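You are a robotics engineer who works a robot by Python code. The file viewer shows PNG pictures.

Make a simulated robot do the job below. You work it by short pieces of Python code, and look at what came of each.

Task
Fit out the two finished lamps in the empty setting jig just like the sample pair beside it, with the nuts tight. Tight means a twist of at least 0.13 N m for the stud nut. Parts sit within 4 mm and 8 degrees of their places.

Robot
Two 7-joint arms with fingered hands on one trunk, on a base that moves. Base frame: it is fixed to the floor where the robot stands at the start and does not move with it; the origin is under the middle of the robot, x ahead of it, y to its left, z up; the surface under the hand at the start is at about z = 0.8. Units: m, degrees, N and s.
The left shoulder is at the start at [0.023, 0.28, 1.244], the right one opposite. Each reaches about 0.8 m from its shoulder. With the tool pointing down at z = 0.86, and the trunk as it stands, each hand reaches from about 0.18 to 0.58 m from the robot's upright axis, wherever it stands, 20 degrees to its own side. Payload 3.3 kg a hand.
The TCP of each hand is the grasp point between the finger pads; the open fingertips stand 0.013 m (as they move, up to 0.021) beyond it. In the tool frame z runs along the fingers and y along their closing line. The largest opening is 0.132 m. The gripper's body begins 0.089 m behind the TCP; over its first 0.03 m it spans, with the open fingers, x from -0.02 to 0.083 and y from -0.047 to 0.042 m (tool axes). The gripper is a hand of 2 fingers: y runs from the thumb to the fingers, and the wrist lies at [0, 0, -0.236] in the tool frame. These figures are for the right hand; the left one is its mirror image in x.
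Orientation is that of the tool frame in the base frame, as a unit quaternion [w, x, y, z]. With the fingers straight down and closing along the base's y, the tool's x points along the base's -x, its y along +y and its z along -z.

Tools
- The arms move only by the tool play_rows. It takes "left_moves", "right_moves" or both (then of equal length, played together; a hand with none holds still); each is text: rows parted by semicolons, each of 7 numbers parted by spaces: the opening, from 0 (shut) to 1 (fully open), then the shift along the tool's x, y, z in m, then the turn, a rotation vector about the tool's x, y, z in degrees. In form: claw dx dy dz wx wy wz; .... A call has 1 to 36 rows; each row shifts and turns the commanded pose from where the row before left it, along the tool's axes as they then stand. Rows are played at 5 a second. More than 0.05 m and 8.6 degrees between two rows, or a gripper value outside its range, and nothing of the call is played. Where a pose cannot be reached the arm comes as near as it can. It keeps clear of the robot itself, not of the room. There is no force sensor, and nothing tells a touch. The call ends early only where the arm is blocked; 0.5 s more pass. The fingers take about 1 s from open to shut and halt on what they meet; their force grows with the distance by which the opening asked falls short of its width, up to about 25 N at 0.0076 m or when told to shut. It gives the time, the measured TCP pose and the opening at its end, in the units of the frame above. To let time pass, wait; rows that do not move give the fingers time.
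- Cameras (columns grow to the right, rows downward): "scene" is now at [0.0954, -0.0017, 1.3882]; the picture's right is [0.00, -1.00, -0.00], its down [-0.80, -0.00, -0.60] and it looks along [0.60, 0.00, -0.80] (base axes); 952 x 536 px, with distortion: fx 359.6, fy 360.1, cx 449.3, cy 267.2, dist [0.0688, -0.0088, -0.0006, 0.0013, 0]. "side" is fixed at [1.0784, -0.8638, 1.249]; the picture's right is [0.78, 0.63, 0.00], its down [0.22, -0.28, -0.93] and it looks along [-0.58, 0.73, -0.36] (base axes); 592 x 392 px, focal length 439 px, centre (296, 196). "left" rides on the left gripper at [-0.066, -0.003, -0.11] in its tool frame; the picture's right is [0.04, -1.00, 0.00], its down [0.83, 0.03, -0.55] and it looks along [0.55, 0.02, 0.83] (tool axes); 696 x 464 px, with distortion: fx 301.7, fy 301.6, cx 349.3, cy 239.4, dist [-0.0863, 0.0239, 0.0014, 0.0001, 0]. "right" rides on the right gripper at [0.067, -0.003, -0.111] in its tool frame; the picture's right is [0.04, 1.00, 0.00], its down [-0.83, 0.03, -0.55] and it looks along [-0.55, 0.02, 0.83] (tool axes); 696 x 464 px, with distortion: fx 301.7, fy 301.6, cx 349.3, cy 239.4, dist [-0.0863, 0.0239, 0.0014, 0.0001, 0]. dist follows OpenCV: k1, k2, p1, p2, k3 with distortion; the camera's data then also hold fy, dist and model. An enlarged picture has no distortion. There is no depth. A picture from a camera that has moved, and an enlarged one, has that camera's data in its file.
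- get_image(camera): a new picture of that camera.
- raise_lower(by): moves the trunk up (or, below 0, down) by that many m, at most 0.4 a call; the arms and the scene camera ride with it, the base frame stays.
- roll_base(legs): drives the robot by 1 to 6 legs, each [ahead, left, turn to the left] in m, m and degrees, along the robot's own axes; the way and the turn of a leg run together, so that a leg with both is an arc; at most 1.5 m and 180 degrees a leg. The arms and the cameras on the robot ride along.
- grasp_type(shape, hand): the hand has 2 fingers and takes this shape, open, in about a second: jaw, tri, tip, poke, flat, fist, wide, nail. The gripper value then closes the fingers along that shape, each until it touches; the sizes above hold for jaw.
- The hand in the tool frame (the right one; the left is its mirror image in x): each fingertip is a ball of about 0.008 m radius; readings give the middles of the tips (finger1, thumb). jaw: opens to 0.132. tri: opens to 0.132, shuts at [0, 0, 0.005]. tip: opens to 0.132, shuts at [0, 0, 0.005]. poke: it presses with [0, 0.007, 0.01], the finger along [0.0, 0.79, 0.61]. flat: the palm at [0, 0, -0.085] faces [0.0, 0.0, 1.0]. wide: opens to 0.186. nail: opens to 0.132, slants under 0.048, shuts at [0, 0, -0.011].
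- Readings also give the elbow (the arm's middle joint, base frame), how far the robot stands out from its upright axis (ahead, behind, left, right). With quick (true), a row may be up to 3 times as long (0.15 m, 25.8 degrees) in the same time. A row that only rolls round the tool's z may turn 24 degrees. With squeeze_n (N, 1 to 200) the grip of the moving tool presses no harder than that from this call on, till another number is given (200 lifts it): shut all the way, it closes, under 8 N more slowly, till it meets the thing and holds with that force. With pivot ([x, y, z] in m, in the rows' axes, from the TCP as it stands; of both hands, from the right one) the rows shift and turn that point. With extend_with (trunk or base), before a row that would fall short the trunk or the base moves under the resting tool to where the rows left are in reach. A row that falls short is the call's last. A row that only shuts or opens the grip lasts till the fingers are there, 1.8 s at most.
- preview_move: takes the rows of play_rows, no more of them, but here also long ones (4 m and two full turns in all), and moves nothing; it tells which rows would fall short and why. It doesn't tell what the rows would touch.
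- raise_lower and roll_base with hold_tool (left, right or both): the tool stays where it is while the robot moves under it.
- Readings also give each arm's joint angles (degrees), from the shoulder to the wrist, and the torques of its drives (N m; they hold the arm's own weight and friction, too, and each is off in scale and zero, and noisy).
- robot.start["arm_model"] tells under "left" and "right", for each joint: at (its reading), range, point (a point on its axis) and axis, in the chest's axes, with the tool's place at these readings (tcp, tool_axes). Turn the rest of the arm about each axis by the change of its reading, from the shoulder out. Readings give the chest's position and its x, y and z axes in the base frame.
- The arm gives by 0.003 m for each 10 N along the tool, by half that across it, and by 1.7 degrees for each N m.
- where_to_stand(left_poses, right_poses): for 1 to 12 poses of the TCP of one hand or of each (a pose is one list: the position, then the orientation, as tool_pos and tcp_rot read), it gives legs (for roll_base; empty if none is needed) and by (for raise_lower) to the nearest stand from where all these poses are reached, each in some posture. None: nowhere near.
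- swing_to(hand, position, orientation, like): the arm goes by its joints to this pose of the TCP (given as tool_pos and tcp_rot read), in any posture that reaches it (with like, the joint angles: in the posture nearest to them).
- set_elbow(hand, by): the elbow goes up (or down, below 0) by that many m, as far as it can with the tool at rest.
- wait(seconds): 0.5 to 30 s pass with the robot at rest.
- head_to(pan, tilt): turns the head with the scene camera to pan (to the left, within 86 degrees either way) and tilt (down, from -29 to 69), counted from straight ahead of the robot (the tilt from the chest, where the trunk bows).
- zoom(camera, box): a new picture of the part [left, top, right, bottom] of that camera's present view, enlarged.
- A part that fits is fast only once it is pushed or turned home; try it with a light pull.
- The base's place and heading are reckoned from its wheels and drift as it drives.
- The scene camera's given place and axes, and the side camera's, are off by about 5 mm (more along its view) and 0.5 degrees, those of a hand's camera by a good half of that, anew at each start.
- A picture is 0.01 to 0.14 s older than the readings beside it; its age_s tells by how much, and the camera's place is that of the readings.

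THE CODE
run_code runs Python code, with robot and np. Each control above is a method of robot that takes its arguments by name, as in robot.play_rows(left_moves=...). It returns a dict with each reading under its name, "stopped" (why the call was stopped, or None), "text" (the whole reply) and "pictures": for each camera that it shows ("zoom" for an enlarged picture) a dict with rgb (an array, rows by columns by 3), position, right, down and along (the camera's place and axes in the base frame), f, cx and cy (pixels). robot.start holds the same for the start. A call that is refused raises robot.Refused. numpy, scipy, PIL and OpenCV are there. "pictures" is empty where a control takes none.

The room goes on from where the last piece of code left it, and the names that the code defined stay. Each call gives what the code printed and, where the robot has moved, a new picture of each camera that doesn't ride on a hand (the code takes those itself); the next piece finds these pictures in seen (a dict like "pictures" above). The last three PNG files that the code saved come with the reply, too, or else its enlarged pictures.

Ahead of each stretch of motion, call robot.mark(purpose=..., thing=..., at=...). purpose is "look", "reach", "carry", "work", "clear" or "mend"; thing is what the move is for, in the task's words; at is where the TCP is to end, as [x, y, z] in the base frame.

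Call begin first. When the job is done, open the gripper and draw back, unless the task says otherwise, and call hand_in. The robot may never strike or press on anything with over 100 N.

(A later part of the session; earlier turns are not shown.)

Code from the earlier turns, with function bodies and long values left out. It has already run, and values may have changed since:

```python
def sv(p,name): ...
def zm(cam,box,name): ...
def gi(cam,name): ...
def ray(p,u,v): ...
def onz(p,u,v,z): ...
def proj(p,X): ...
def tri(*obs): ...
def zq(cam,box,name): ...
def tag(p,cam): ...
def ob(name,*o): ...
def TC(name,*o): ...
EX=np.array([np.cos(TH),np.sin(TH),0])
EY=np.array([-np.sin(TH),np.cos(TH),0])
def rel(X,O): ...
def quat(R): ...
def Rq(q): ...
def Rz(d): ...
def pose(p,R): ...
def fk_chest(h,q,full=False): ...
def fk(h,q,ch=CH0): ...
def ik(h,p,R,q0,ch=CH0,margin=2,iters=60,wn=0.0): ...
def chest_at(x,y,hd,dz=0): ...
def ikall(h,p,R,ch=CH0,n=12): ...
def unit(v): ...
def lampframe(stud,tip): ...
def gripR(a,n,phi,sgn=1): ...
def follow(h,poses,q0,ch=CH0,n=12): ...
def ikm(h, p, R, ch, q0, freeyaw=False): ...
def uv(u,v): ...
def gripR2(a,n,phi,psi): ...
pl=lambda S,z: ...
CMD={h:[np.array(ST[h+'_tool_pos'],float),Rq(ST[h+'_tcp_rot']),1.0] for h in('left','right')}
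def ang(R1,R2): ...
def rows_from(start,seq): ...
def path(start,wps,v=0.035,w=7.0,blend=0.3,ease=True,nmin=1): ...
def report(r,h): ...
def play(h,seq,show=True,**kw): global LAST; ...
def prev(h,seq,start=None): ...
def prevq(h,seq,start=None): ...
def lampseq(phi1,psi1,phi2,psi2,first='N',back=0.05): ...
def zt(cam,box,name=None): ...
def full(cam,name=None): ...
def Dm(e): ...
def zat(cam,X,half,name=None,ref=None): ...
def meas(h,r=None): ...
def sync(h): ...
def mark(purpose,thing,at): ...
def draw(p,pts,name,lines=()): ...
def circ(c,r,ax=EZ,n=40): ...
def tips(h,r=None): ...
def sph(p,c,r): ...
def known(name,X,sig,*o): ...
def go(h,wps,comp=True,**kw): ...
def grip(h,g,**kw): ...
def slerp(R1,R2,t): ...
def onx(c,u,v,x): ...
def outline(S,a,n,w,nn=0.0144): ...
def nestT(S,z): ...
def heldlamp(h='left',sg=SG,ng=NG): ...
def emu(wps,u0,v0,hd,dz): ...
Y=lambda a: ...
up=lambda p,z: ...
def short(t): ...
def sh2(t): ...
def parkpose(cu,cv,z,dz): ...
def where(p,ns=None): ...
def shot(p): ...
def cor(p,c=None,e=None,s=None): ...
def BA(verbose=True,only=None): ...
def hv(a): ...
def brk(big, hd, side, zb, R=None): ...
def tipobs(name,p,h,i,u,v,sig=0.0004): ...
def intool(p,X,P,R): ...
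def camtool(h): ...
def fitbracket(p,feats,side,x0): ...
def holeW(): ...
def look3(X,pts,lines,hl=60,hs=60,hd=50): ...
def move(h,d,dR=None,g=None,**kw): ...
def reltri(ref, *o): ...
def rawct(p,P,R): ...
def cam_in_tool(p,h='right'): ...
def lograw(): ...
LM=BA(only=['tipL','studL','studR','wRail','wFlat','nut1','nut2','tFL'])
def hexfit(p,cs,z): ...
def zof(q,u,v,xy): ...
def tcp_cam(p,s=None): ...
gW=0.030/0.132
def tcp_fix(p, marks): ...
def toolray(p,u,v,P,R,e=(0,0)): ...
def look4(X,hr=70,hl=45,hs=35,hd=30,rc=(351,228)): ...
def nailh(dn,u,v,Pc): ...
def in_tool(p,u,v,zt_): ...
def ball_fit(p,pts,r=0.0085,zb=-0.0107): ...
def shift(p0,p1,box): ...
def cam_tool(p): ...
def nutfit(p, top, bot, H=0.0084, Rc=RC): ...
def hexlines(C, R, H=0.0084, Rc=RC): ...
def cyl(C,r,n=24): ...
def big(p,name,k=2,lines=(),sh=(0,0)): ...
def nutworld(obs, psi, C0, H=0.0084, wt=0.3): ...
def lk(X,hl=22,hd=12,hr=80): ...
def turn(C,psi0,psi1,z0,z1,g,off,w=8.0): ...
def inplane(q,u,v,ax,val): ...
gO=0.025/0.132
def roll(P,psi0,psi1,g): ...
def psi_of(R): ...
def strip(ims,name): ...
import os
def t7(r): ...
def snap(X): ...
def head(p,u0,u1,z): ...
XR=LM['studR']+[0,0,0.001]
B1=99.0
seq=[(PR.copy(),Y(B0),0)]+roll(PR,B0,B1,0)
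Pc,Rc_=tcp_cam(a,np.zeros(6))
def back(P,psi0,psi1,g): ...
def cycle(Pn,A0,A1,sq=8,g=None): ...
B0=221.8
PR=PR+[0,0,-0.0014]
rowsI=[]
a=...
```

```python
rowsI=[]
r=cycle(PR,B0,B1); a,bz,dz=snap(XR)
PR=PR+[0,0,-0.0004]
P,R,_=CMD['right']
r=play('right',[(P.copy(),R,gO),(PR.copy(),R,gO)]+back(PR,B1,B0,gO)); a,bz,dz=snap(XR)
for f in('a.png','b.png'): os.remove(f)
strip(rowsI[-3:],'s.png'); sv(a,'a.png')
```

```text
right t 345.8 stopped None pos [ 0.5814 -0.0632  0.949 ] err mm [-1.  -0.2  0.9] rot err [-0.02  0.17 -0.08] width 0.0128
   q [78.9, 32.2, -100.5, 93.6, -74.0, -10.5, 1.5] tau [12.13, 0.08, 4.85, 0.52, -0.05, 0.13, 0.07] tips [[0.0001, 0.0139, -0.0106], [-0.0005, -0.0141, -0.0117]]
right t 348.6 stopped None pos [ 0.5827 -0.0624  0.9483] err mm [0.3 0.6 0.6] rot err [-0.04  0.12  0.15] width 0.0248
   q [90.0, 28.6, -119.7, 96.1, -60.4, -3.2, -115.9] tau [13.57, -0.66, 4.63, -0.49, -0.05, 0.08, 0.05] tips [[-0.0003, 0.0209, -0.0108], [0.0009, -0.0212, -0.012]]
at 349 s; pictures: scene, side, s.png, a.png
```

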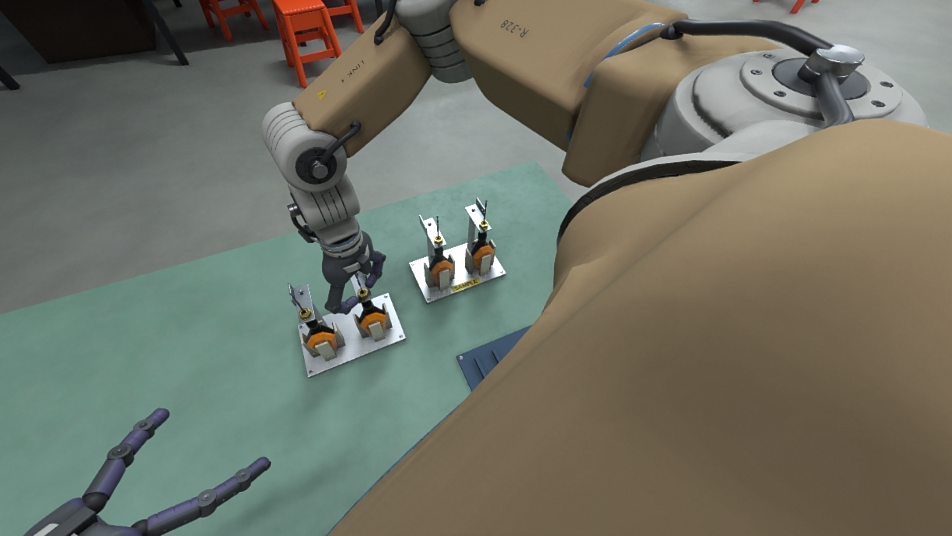

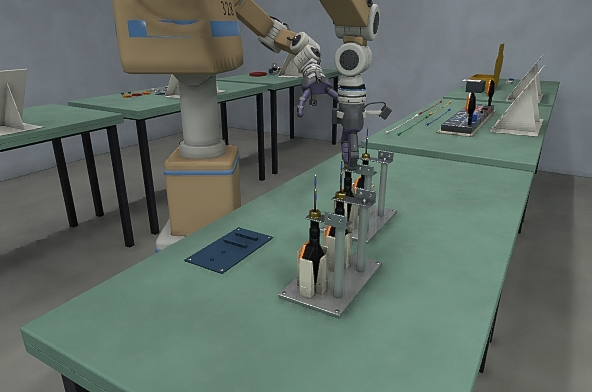

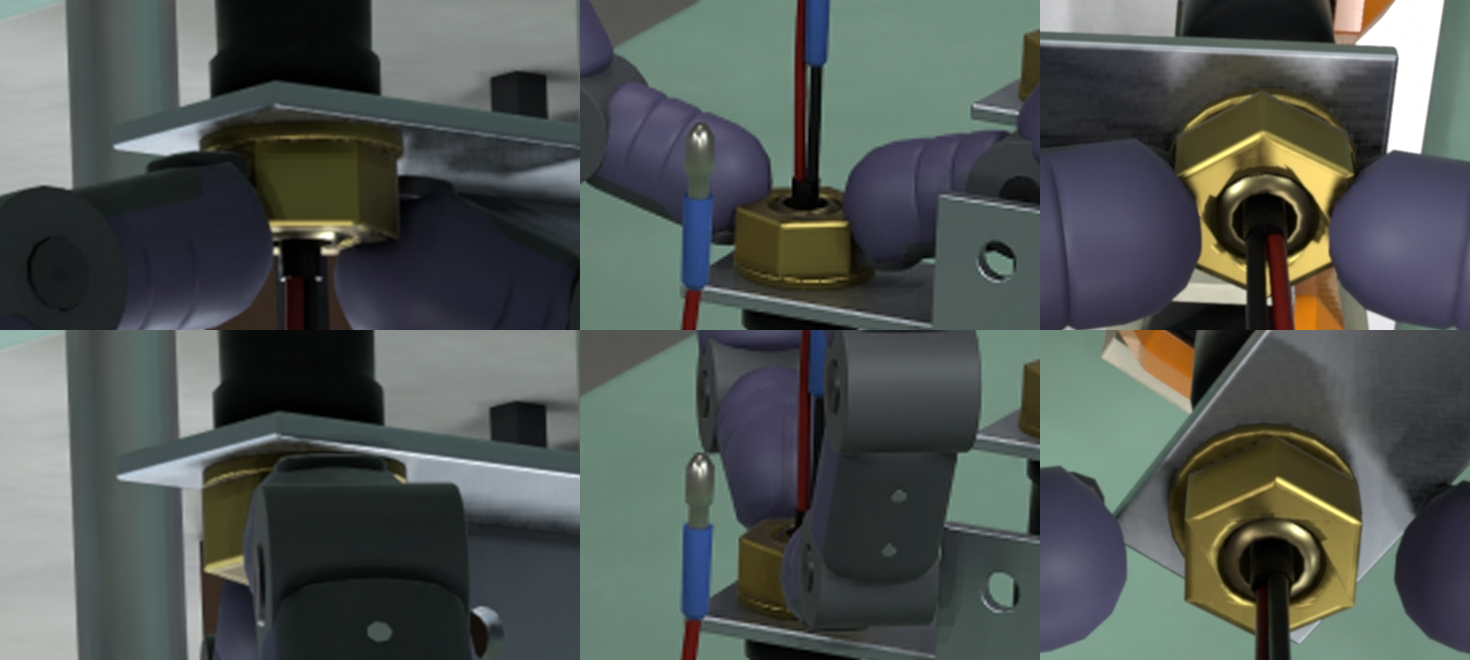

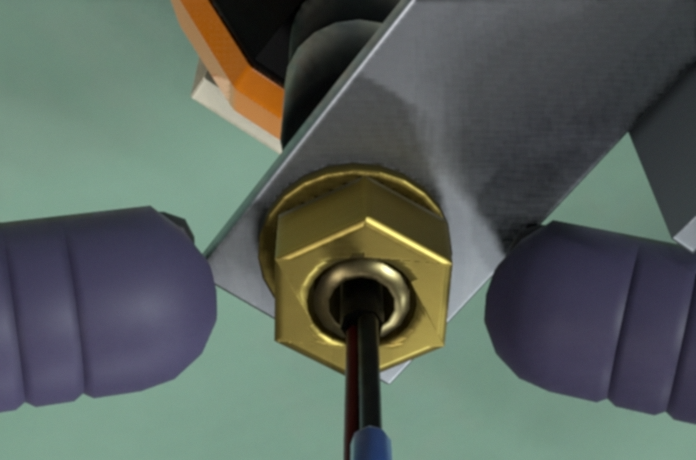

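```python
x=nutfit(a,{0:(367,218),1:(451,265),2:(444,347),4:(275,339),5:(276,260)},{0:(367,176),1:(447,222),5:(279,213)},H=0.008,Rc=0.0097)
dw=CMD['right'][1]@x[:3]; print(dw*1000)
PR=PR+np.array([dw[0],dw[1],0])*0.6+[0,0,-0.0003]
r=play('right',[(PR.copy(),Y(B0),gO),(PR.copy(),Y(B0),0)],squeeze_n=25); ps=B0
rowsI=[]; A=[]
for st in (40,22,16,15,15,14.8):
    r=play('right',roll(PR,ps,ps-st,0)); ps-=st
    a,bz,dz=snap(XR); A.append(a)
    if t7(r)>0.29 or r['stopped']: break
T=[t7(r)]
for i in range(3):
    r=robot.wait(seconds=0.5); LAST=r; T.append(t7(r))
print(ps,T,np.mean(T))
for f in('a.png','b.png'): os.remove(f)
strip(rowsI[-3:],'s.png')
```

```text
nut bottom centre mm [-1.4291  0.4869 -0.2331] rot [-0.518   0.8118  0.259 ] res [-0.2  0.7  1.1  0.6 -0.8 -0.6 -0.5  0.7 -0.1 -1.6 -0.7 -0.3  0.3 -0.8  1.   1.3]
[-0.7408 -1.3155  0.2331]
right t 350.1 stopped None pos [ 0.5826 -0.0642  0.9486] err mm [ 0.7 -0.4  1.2] rot err [0.06 0.16 0.04] width 0.0119
   q [89.9, 28.8, -119.6, 96.5, -60.4, -3.4, -115.6] tau [13.45, -0.48, 4.81, 0.24, 0.05, 0.14, 0.08] tips [[0.0, 0.0131, -0.0112], [0.0002, -0.0155, -0.0119]]
right t 351.0 stopped None pos [ 0.5826 -0.0646  0.9488] err mm [ 0.7 -0.8  1.4] rot err [0.11 0.24 0.08] width 0.0109
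   q [86.4, 30.4, -113.9, 95.6, -64.4, -5.7, -77.7] tau [12.81, 0.34, 4.5, 0.41, -0.08, 0.14, 0.09] tips [[0.0, 0.0131, -0.0112], [-0.0002, -0.0137, -0.0123]]
right t 351.6 stopped None pos [ 0.5822 -0.0643  0.9488] err mm [ 0.3 -0.5  1.4] rot err [ 0.09 -0.12 -0.05] width 0.0109
   q [84.2, 31.0, -110.1, 95.4, -67.2, -7.6, -56.3] tau [12.6, -0.2, 4.44, 0.47, 0.0, 0.12, 0.1] tips [[0.0, 0.0131, -0.0112], [-0.0002, -0.0137, -0.0123]]
right t 352.2 stopped None pos [ 0.5824 -0.0641  0.9487] err mm [ 0.5 -0.3  1.3] rot err [-0.04 -0.1  -0.26] width 0.0109
   q [82.6, 31.3, -107.5, 94.9, -69.1, -8.4, -41.0] tau [12.1, -0.35, 4.79, 0.57, -0.15, 0.1, 0.13] tips [[0.0, 0.0131, -0.0112], [-0.0002, -0.0137, -0.0123]]
right t 353.3 stopped None pos [ 0.5828 -0.0641  0.9487] err mm [ 0.9 -0.3  1.3] rot err [ 0.05 -0.14  0.39] width 0.0109
   q [81.2, 31.7, -105.0, 94.4, -70.7, -9.3, -27.4] tau [11.95, 0.87, 4.36, 0.61, -0.3, 0.12, 0.19] tips [[0.0, 0.0131, -0.0112], [-0.0002, -0.0137, -0.0123]]
right t 353.8 stopped None pos [ 0.583  -0.0641  0.9487] err mm [ 1.1 -0.3  1.3] rot err [ 0.03 -0.15  0.35] width 0.0109
   q [79.8, 32.2, -102.6, 94.1, -72.3, -10.3, -13.2] tau [11.73, 1.48, 3.85, 0.33, -0.86, 0.02, 0.23] tips [[0.0, 0.0131, -0.0112], [-0.0002, -0.0137, -0.0123]]
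right t 354.4 stopped None pos [ 0.5827 -0.064   0.9488] err mm [ 0.8 -0.2  1.4] rot err [-0.08 -0.08  0.49] width 0.0107
   q [79.2, 32.1, -102.0, 94.0, -72.7, -10.7, 1.4] tau [11.24, 1.14, 3.9, 0.53, -0.83, 0.43, 0.3] tips [[0.0, 0.0131, -0.0112], [-0.0009, -0.0154, -0.0119]]
99.00000000000001 [0.3, 0.27, 0.28, 0.29] 0.28500000000000003
at 356 s; pictures: scene, side, s.png
```

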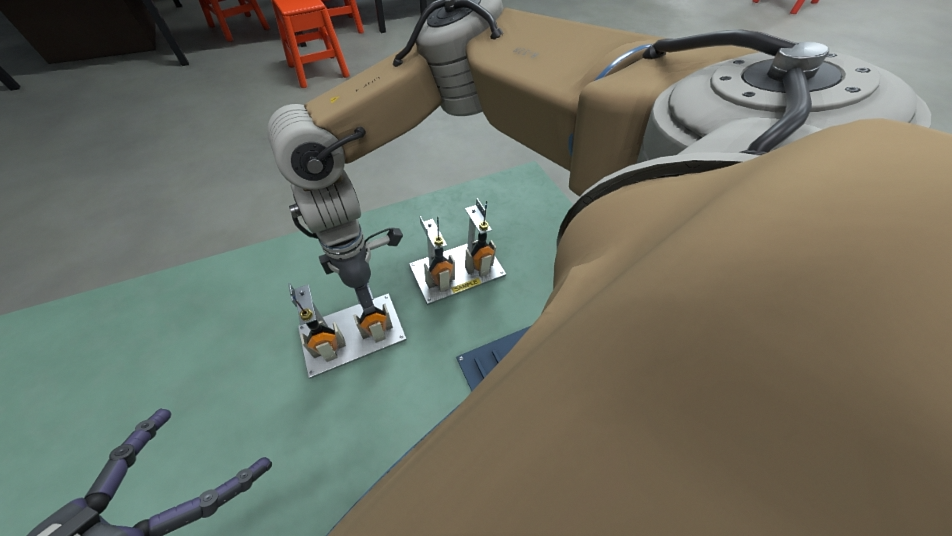

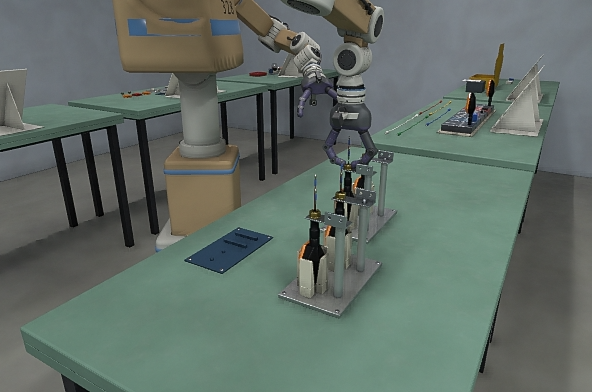

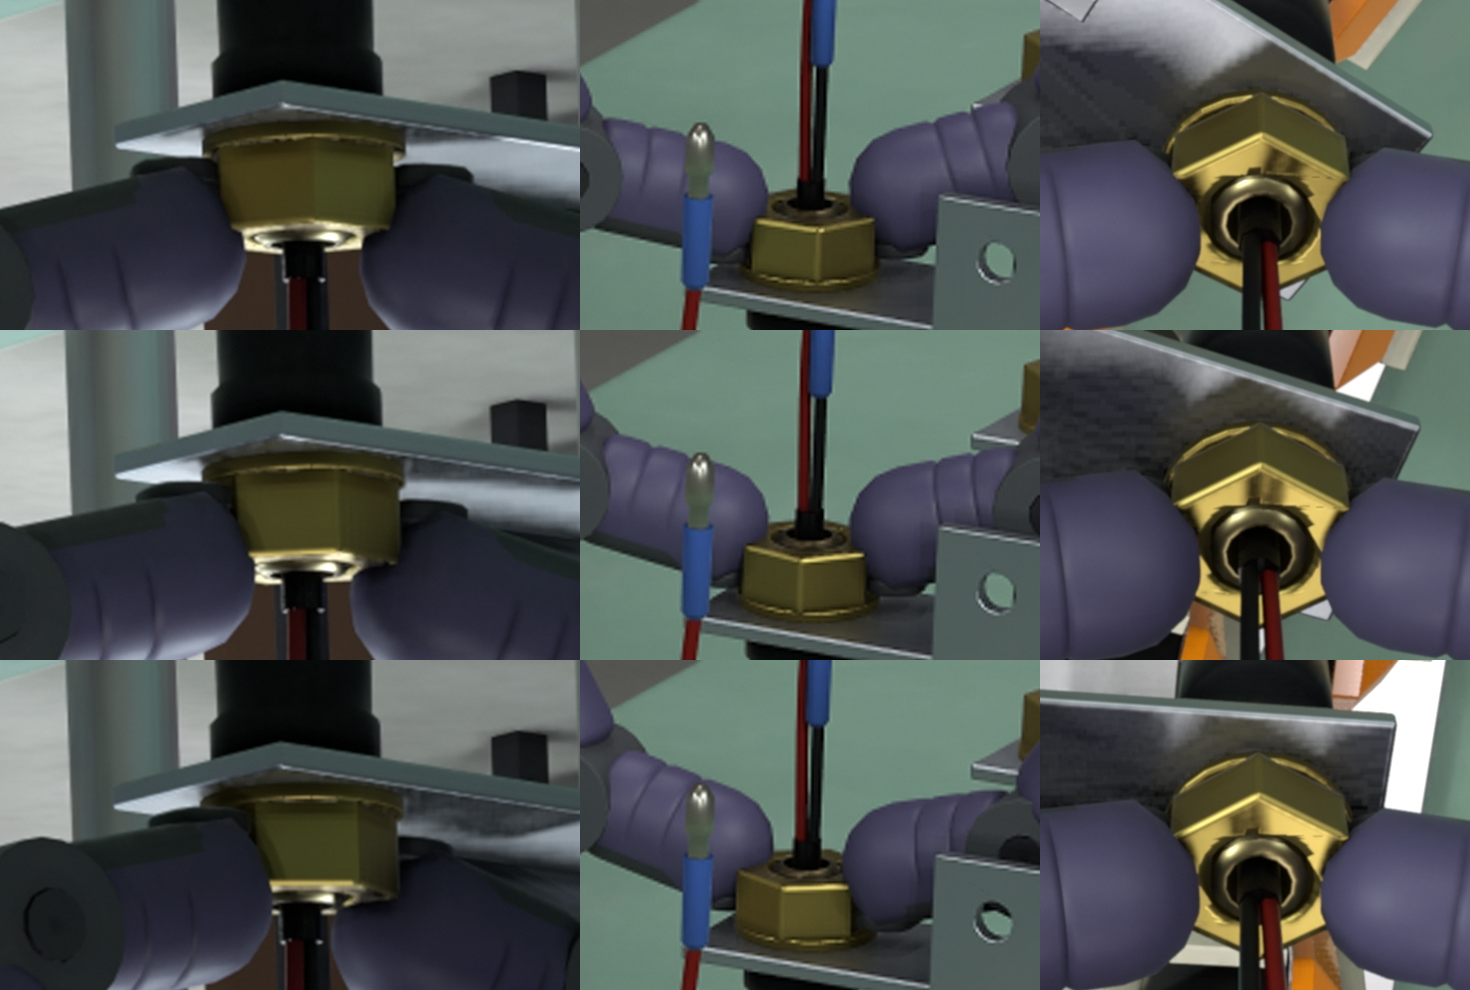

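```python
P,R,_=CMD['right']; P=P.copy()
END=np.array([0.505,-0.125,1.075])
wps=[(P+[0,0,0.02],R,gW),(P+[0,0,0.098],R,gW),(END,R,1.0)]
seq=[(P.copy(),R,gW)]+path((P,R,gW),wps,v=0.022,blend=0.15); t_=prevq('right',seq); print(len(seq),t_)
if t_.startswith('every row'):
    mark('clear','nut',END)
    r=play('right',seq)
    p=full('right'); sv(p,'a.png')
    lz=zat('left',(LM['studL']+LM['studR'])/2+[0.02,0,-0.04],150,'b')
    dz=zat('side',(LM['studL']+LM['sNutR'])/2+[0.02,-0.05,-0.05],130,'c')
```

```text
12 every row is in reach
right t 359.6 stopped None pos [ 0.5051 -0.1262  1.0749] err mm [ 0.1 -1.2 -0.1] rot err [ 0.01 -0.15  0.24] width 0.1289
   q [110.7, 37.5, -113.7, 136.2, -71.0, 3.4, 36.3] tau [10.0, -1.43, 4.12, -0.9, -0.02, 0.09, 0.0] tips [[-0.0003, 0.0741, 0.0058], [-0.0003, -0.074, 0.0045]]
at 360 s; pictures: scene, side, a.png, b.png, c.png
```

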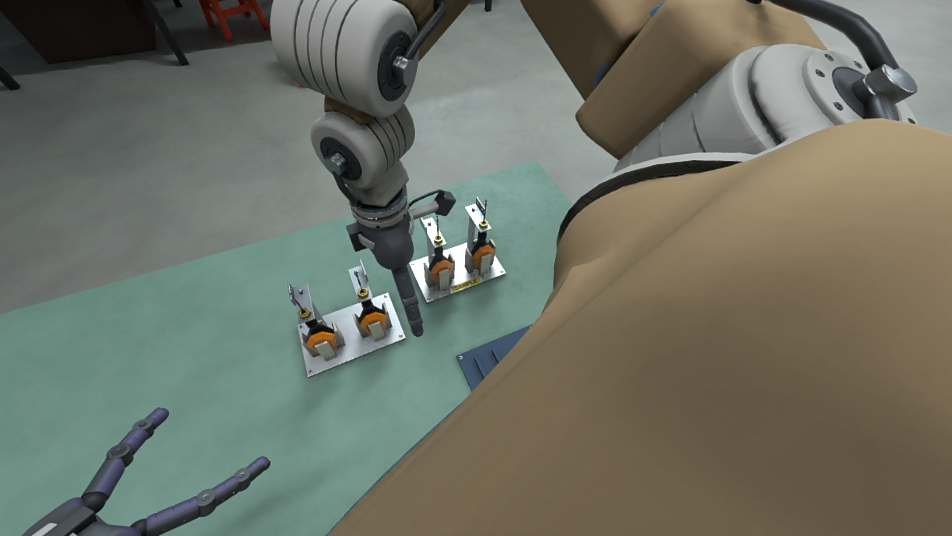

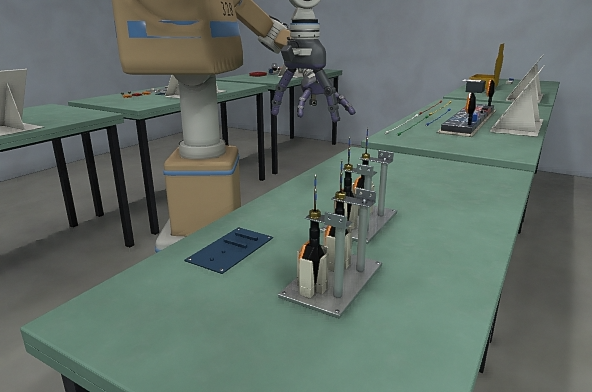

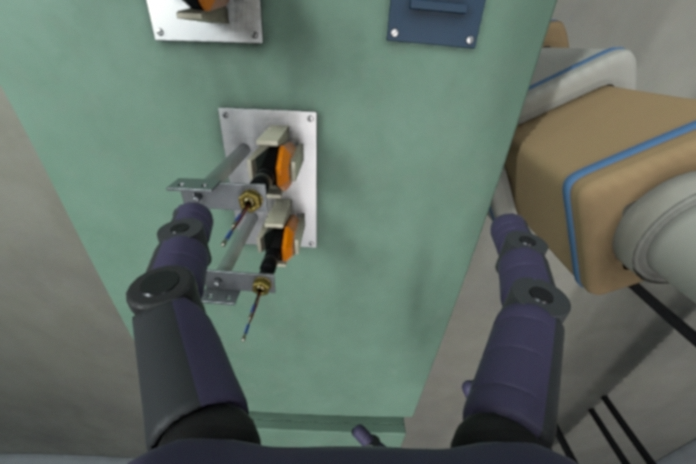

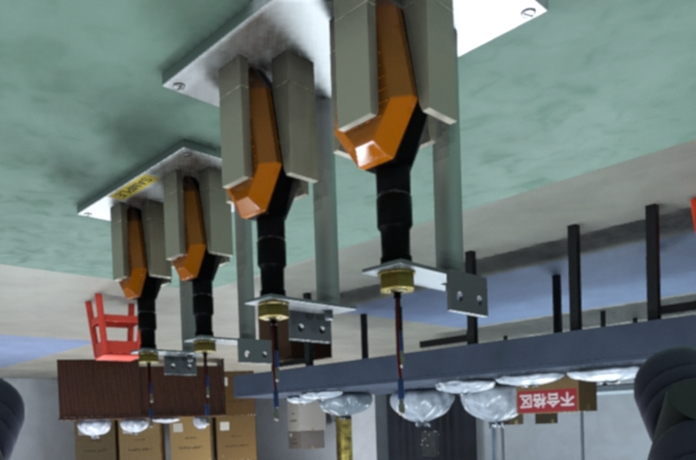

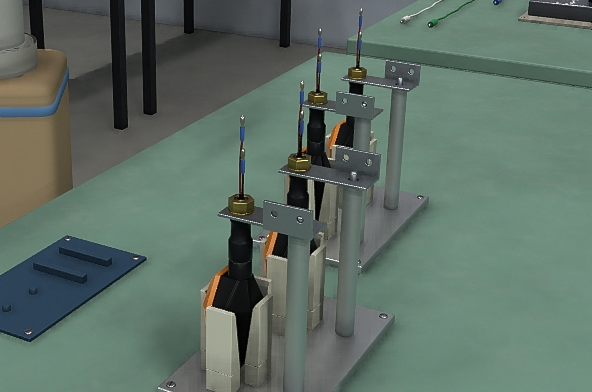

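```python
ref=full('scene')
s1=zat('scene',(LM['studL']+LM['studR'])/2+[0.01,0,-0.05],105,ref=ref); s2=zat('scene',(LM['sNutL']+LM['sNutR'])/2+[0.01,0,-0.05],105,ref=ref)
strip([[s1['rgb']],[s2['rgb']]],'a.png')
D=[zat('side',LM[n]+EX*0.022+[0,0,-0.004],h) for n,h in(('studL',21),('studR',23),('sNutL',27),('sNutR',32))]
strip([[D[0]['rgb'],D[1]['rgb']],[D[2]['rgb'],D[3]['rgb']]],'b.png')
hz=zt('right',[150,100,330,330]); sv(hz,'c.png')
```

```text
at 360 s; pictures: a.png, b.png, c.png
```

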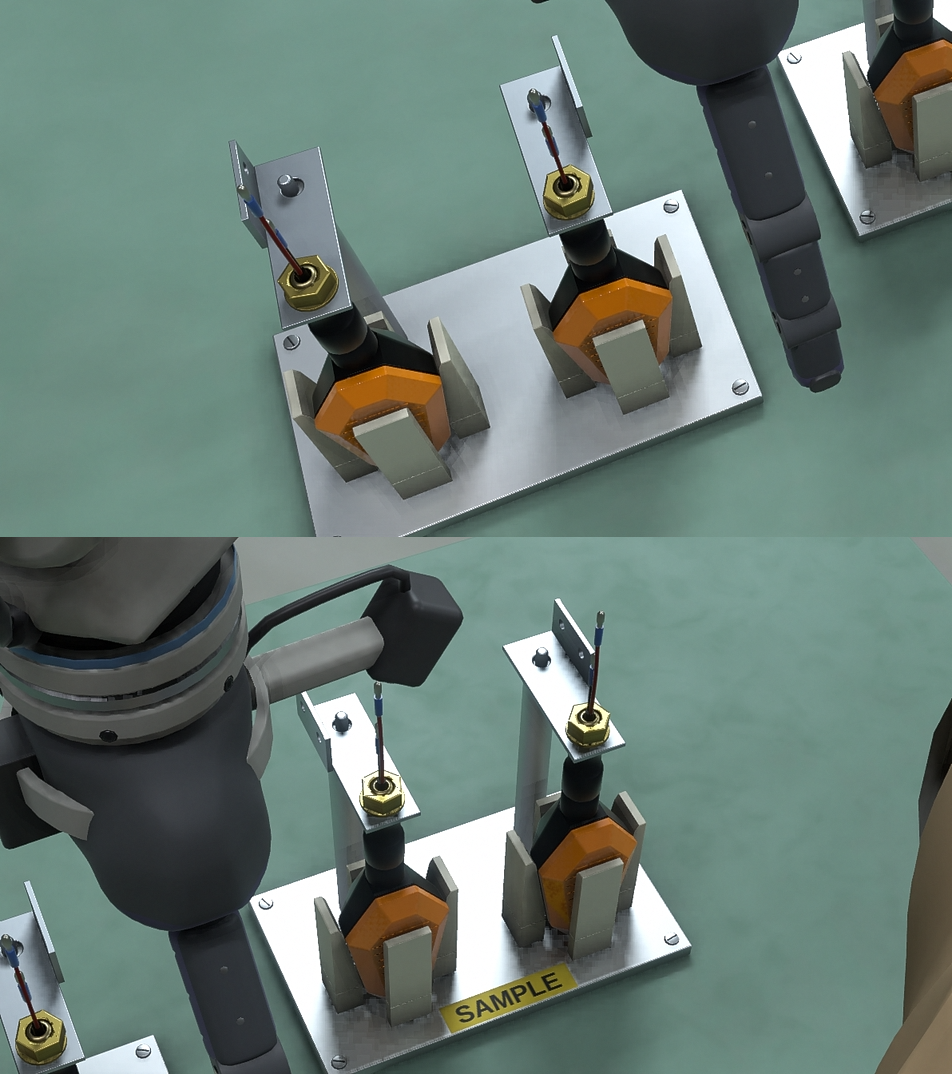

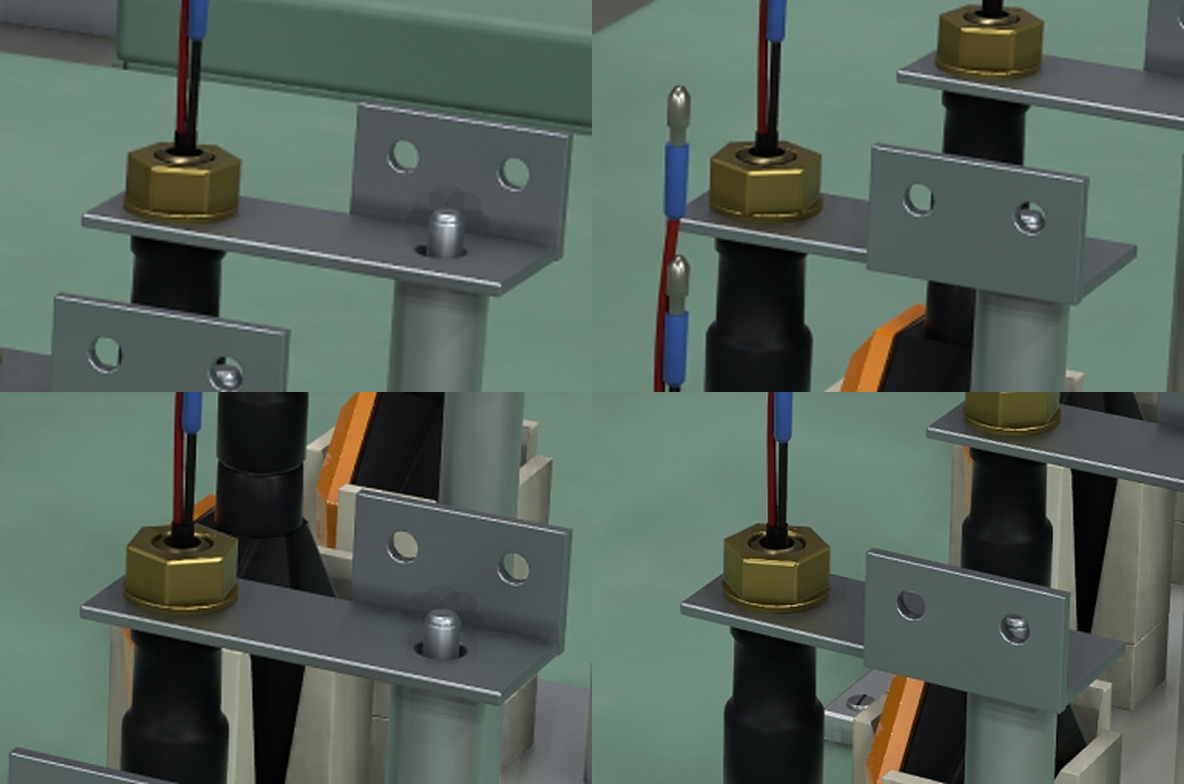

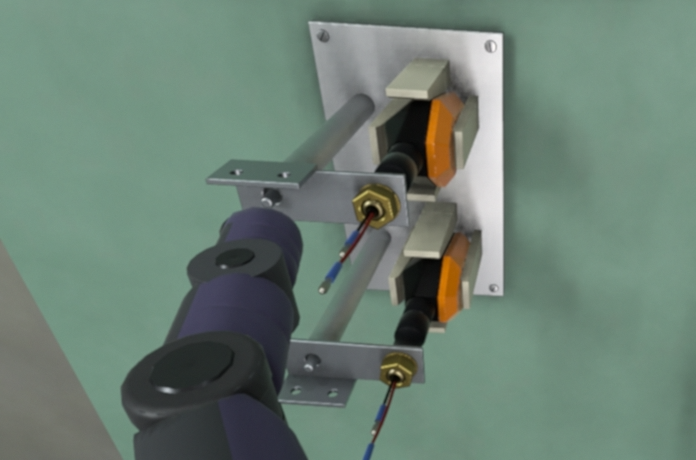

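```python
offJ=((LM['jNR']-LM['sNR']))
def T2(p,uv1,d,uv2): return tri((cor(p),*uv1),(cor(d),*uv2))[0]
nL=T2(s1,(305,277),D[0],(186,156)); nR=T2(s1,(567,186),D[1],(175,155))
sL=T2(s2,(382,786-537),D[2],(182,541-392)); sR=T2(s2,(590,717-537),D[3],(776-592,542-392))
print('nut L off mm',(nL-sL-offJ)*1000,'nut R off mm',(nR-sR-offJ)*1000)
print('brackets',head(s1,(319,148),(352,307),0.9465),head(s1,(500,86),(549,232),0.9465),'plate',head(s1,(681,191),(761,396),0.807),'sample',head(s2,(502,648-537),(580,758-537),0.9465))
zl=zat('scene',LM['studR']-[0.01,0,0.075],32,'a')
```

```text
nut L off mm [-0.0306  0.4908 -0.8372] nut R off mm [-0.4218 -0.2947 -0.7567]
brackets 6.4 8.2 plate 8.0 sample 10.7
at 360 s; pictures: a.png
```

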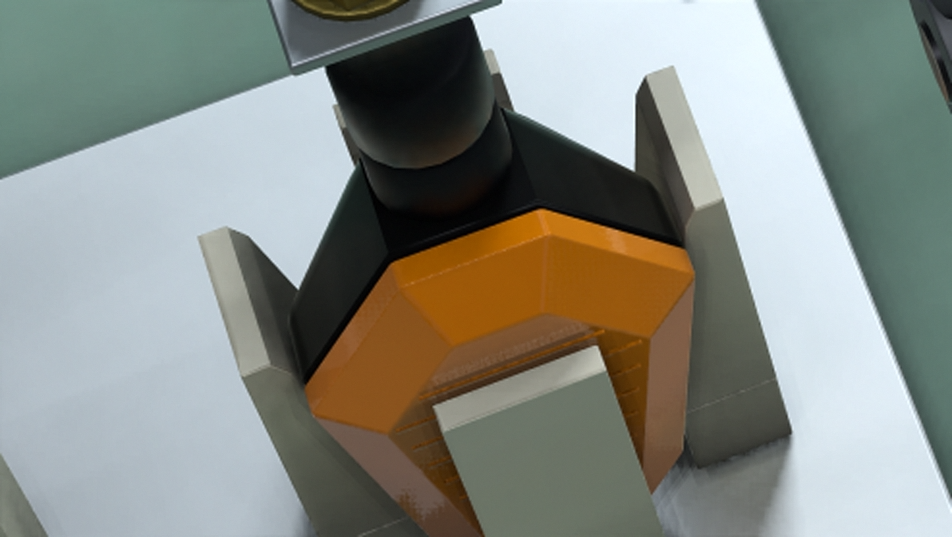

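Request:
hand_in()

```text
Handed in.
```

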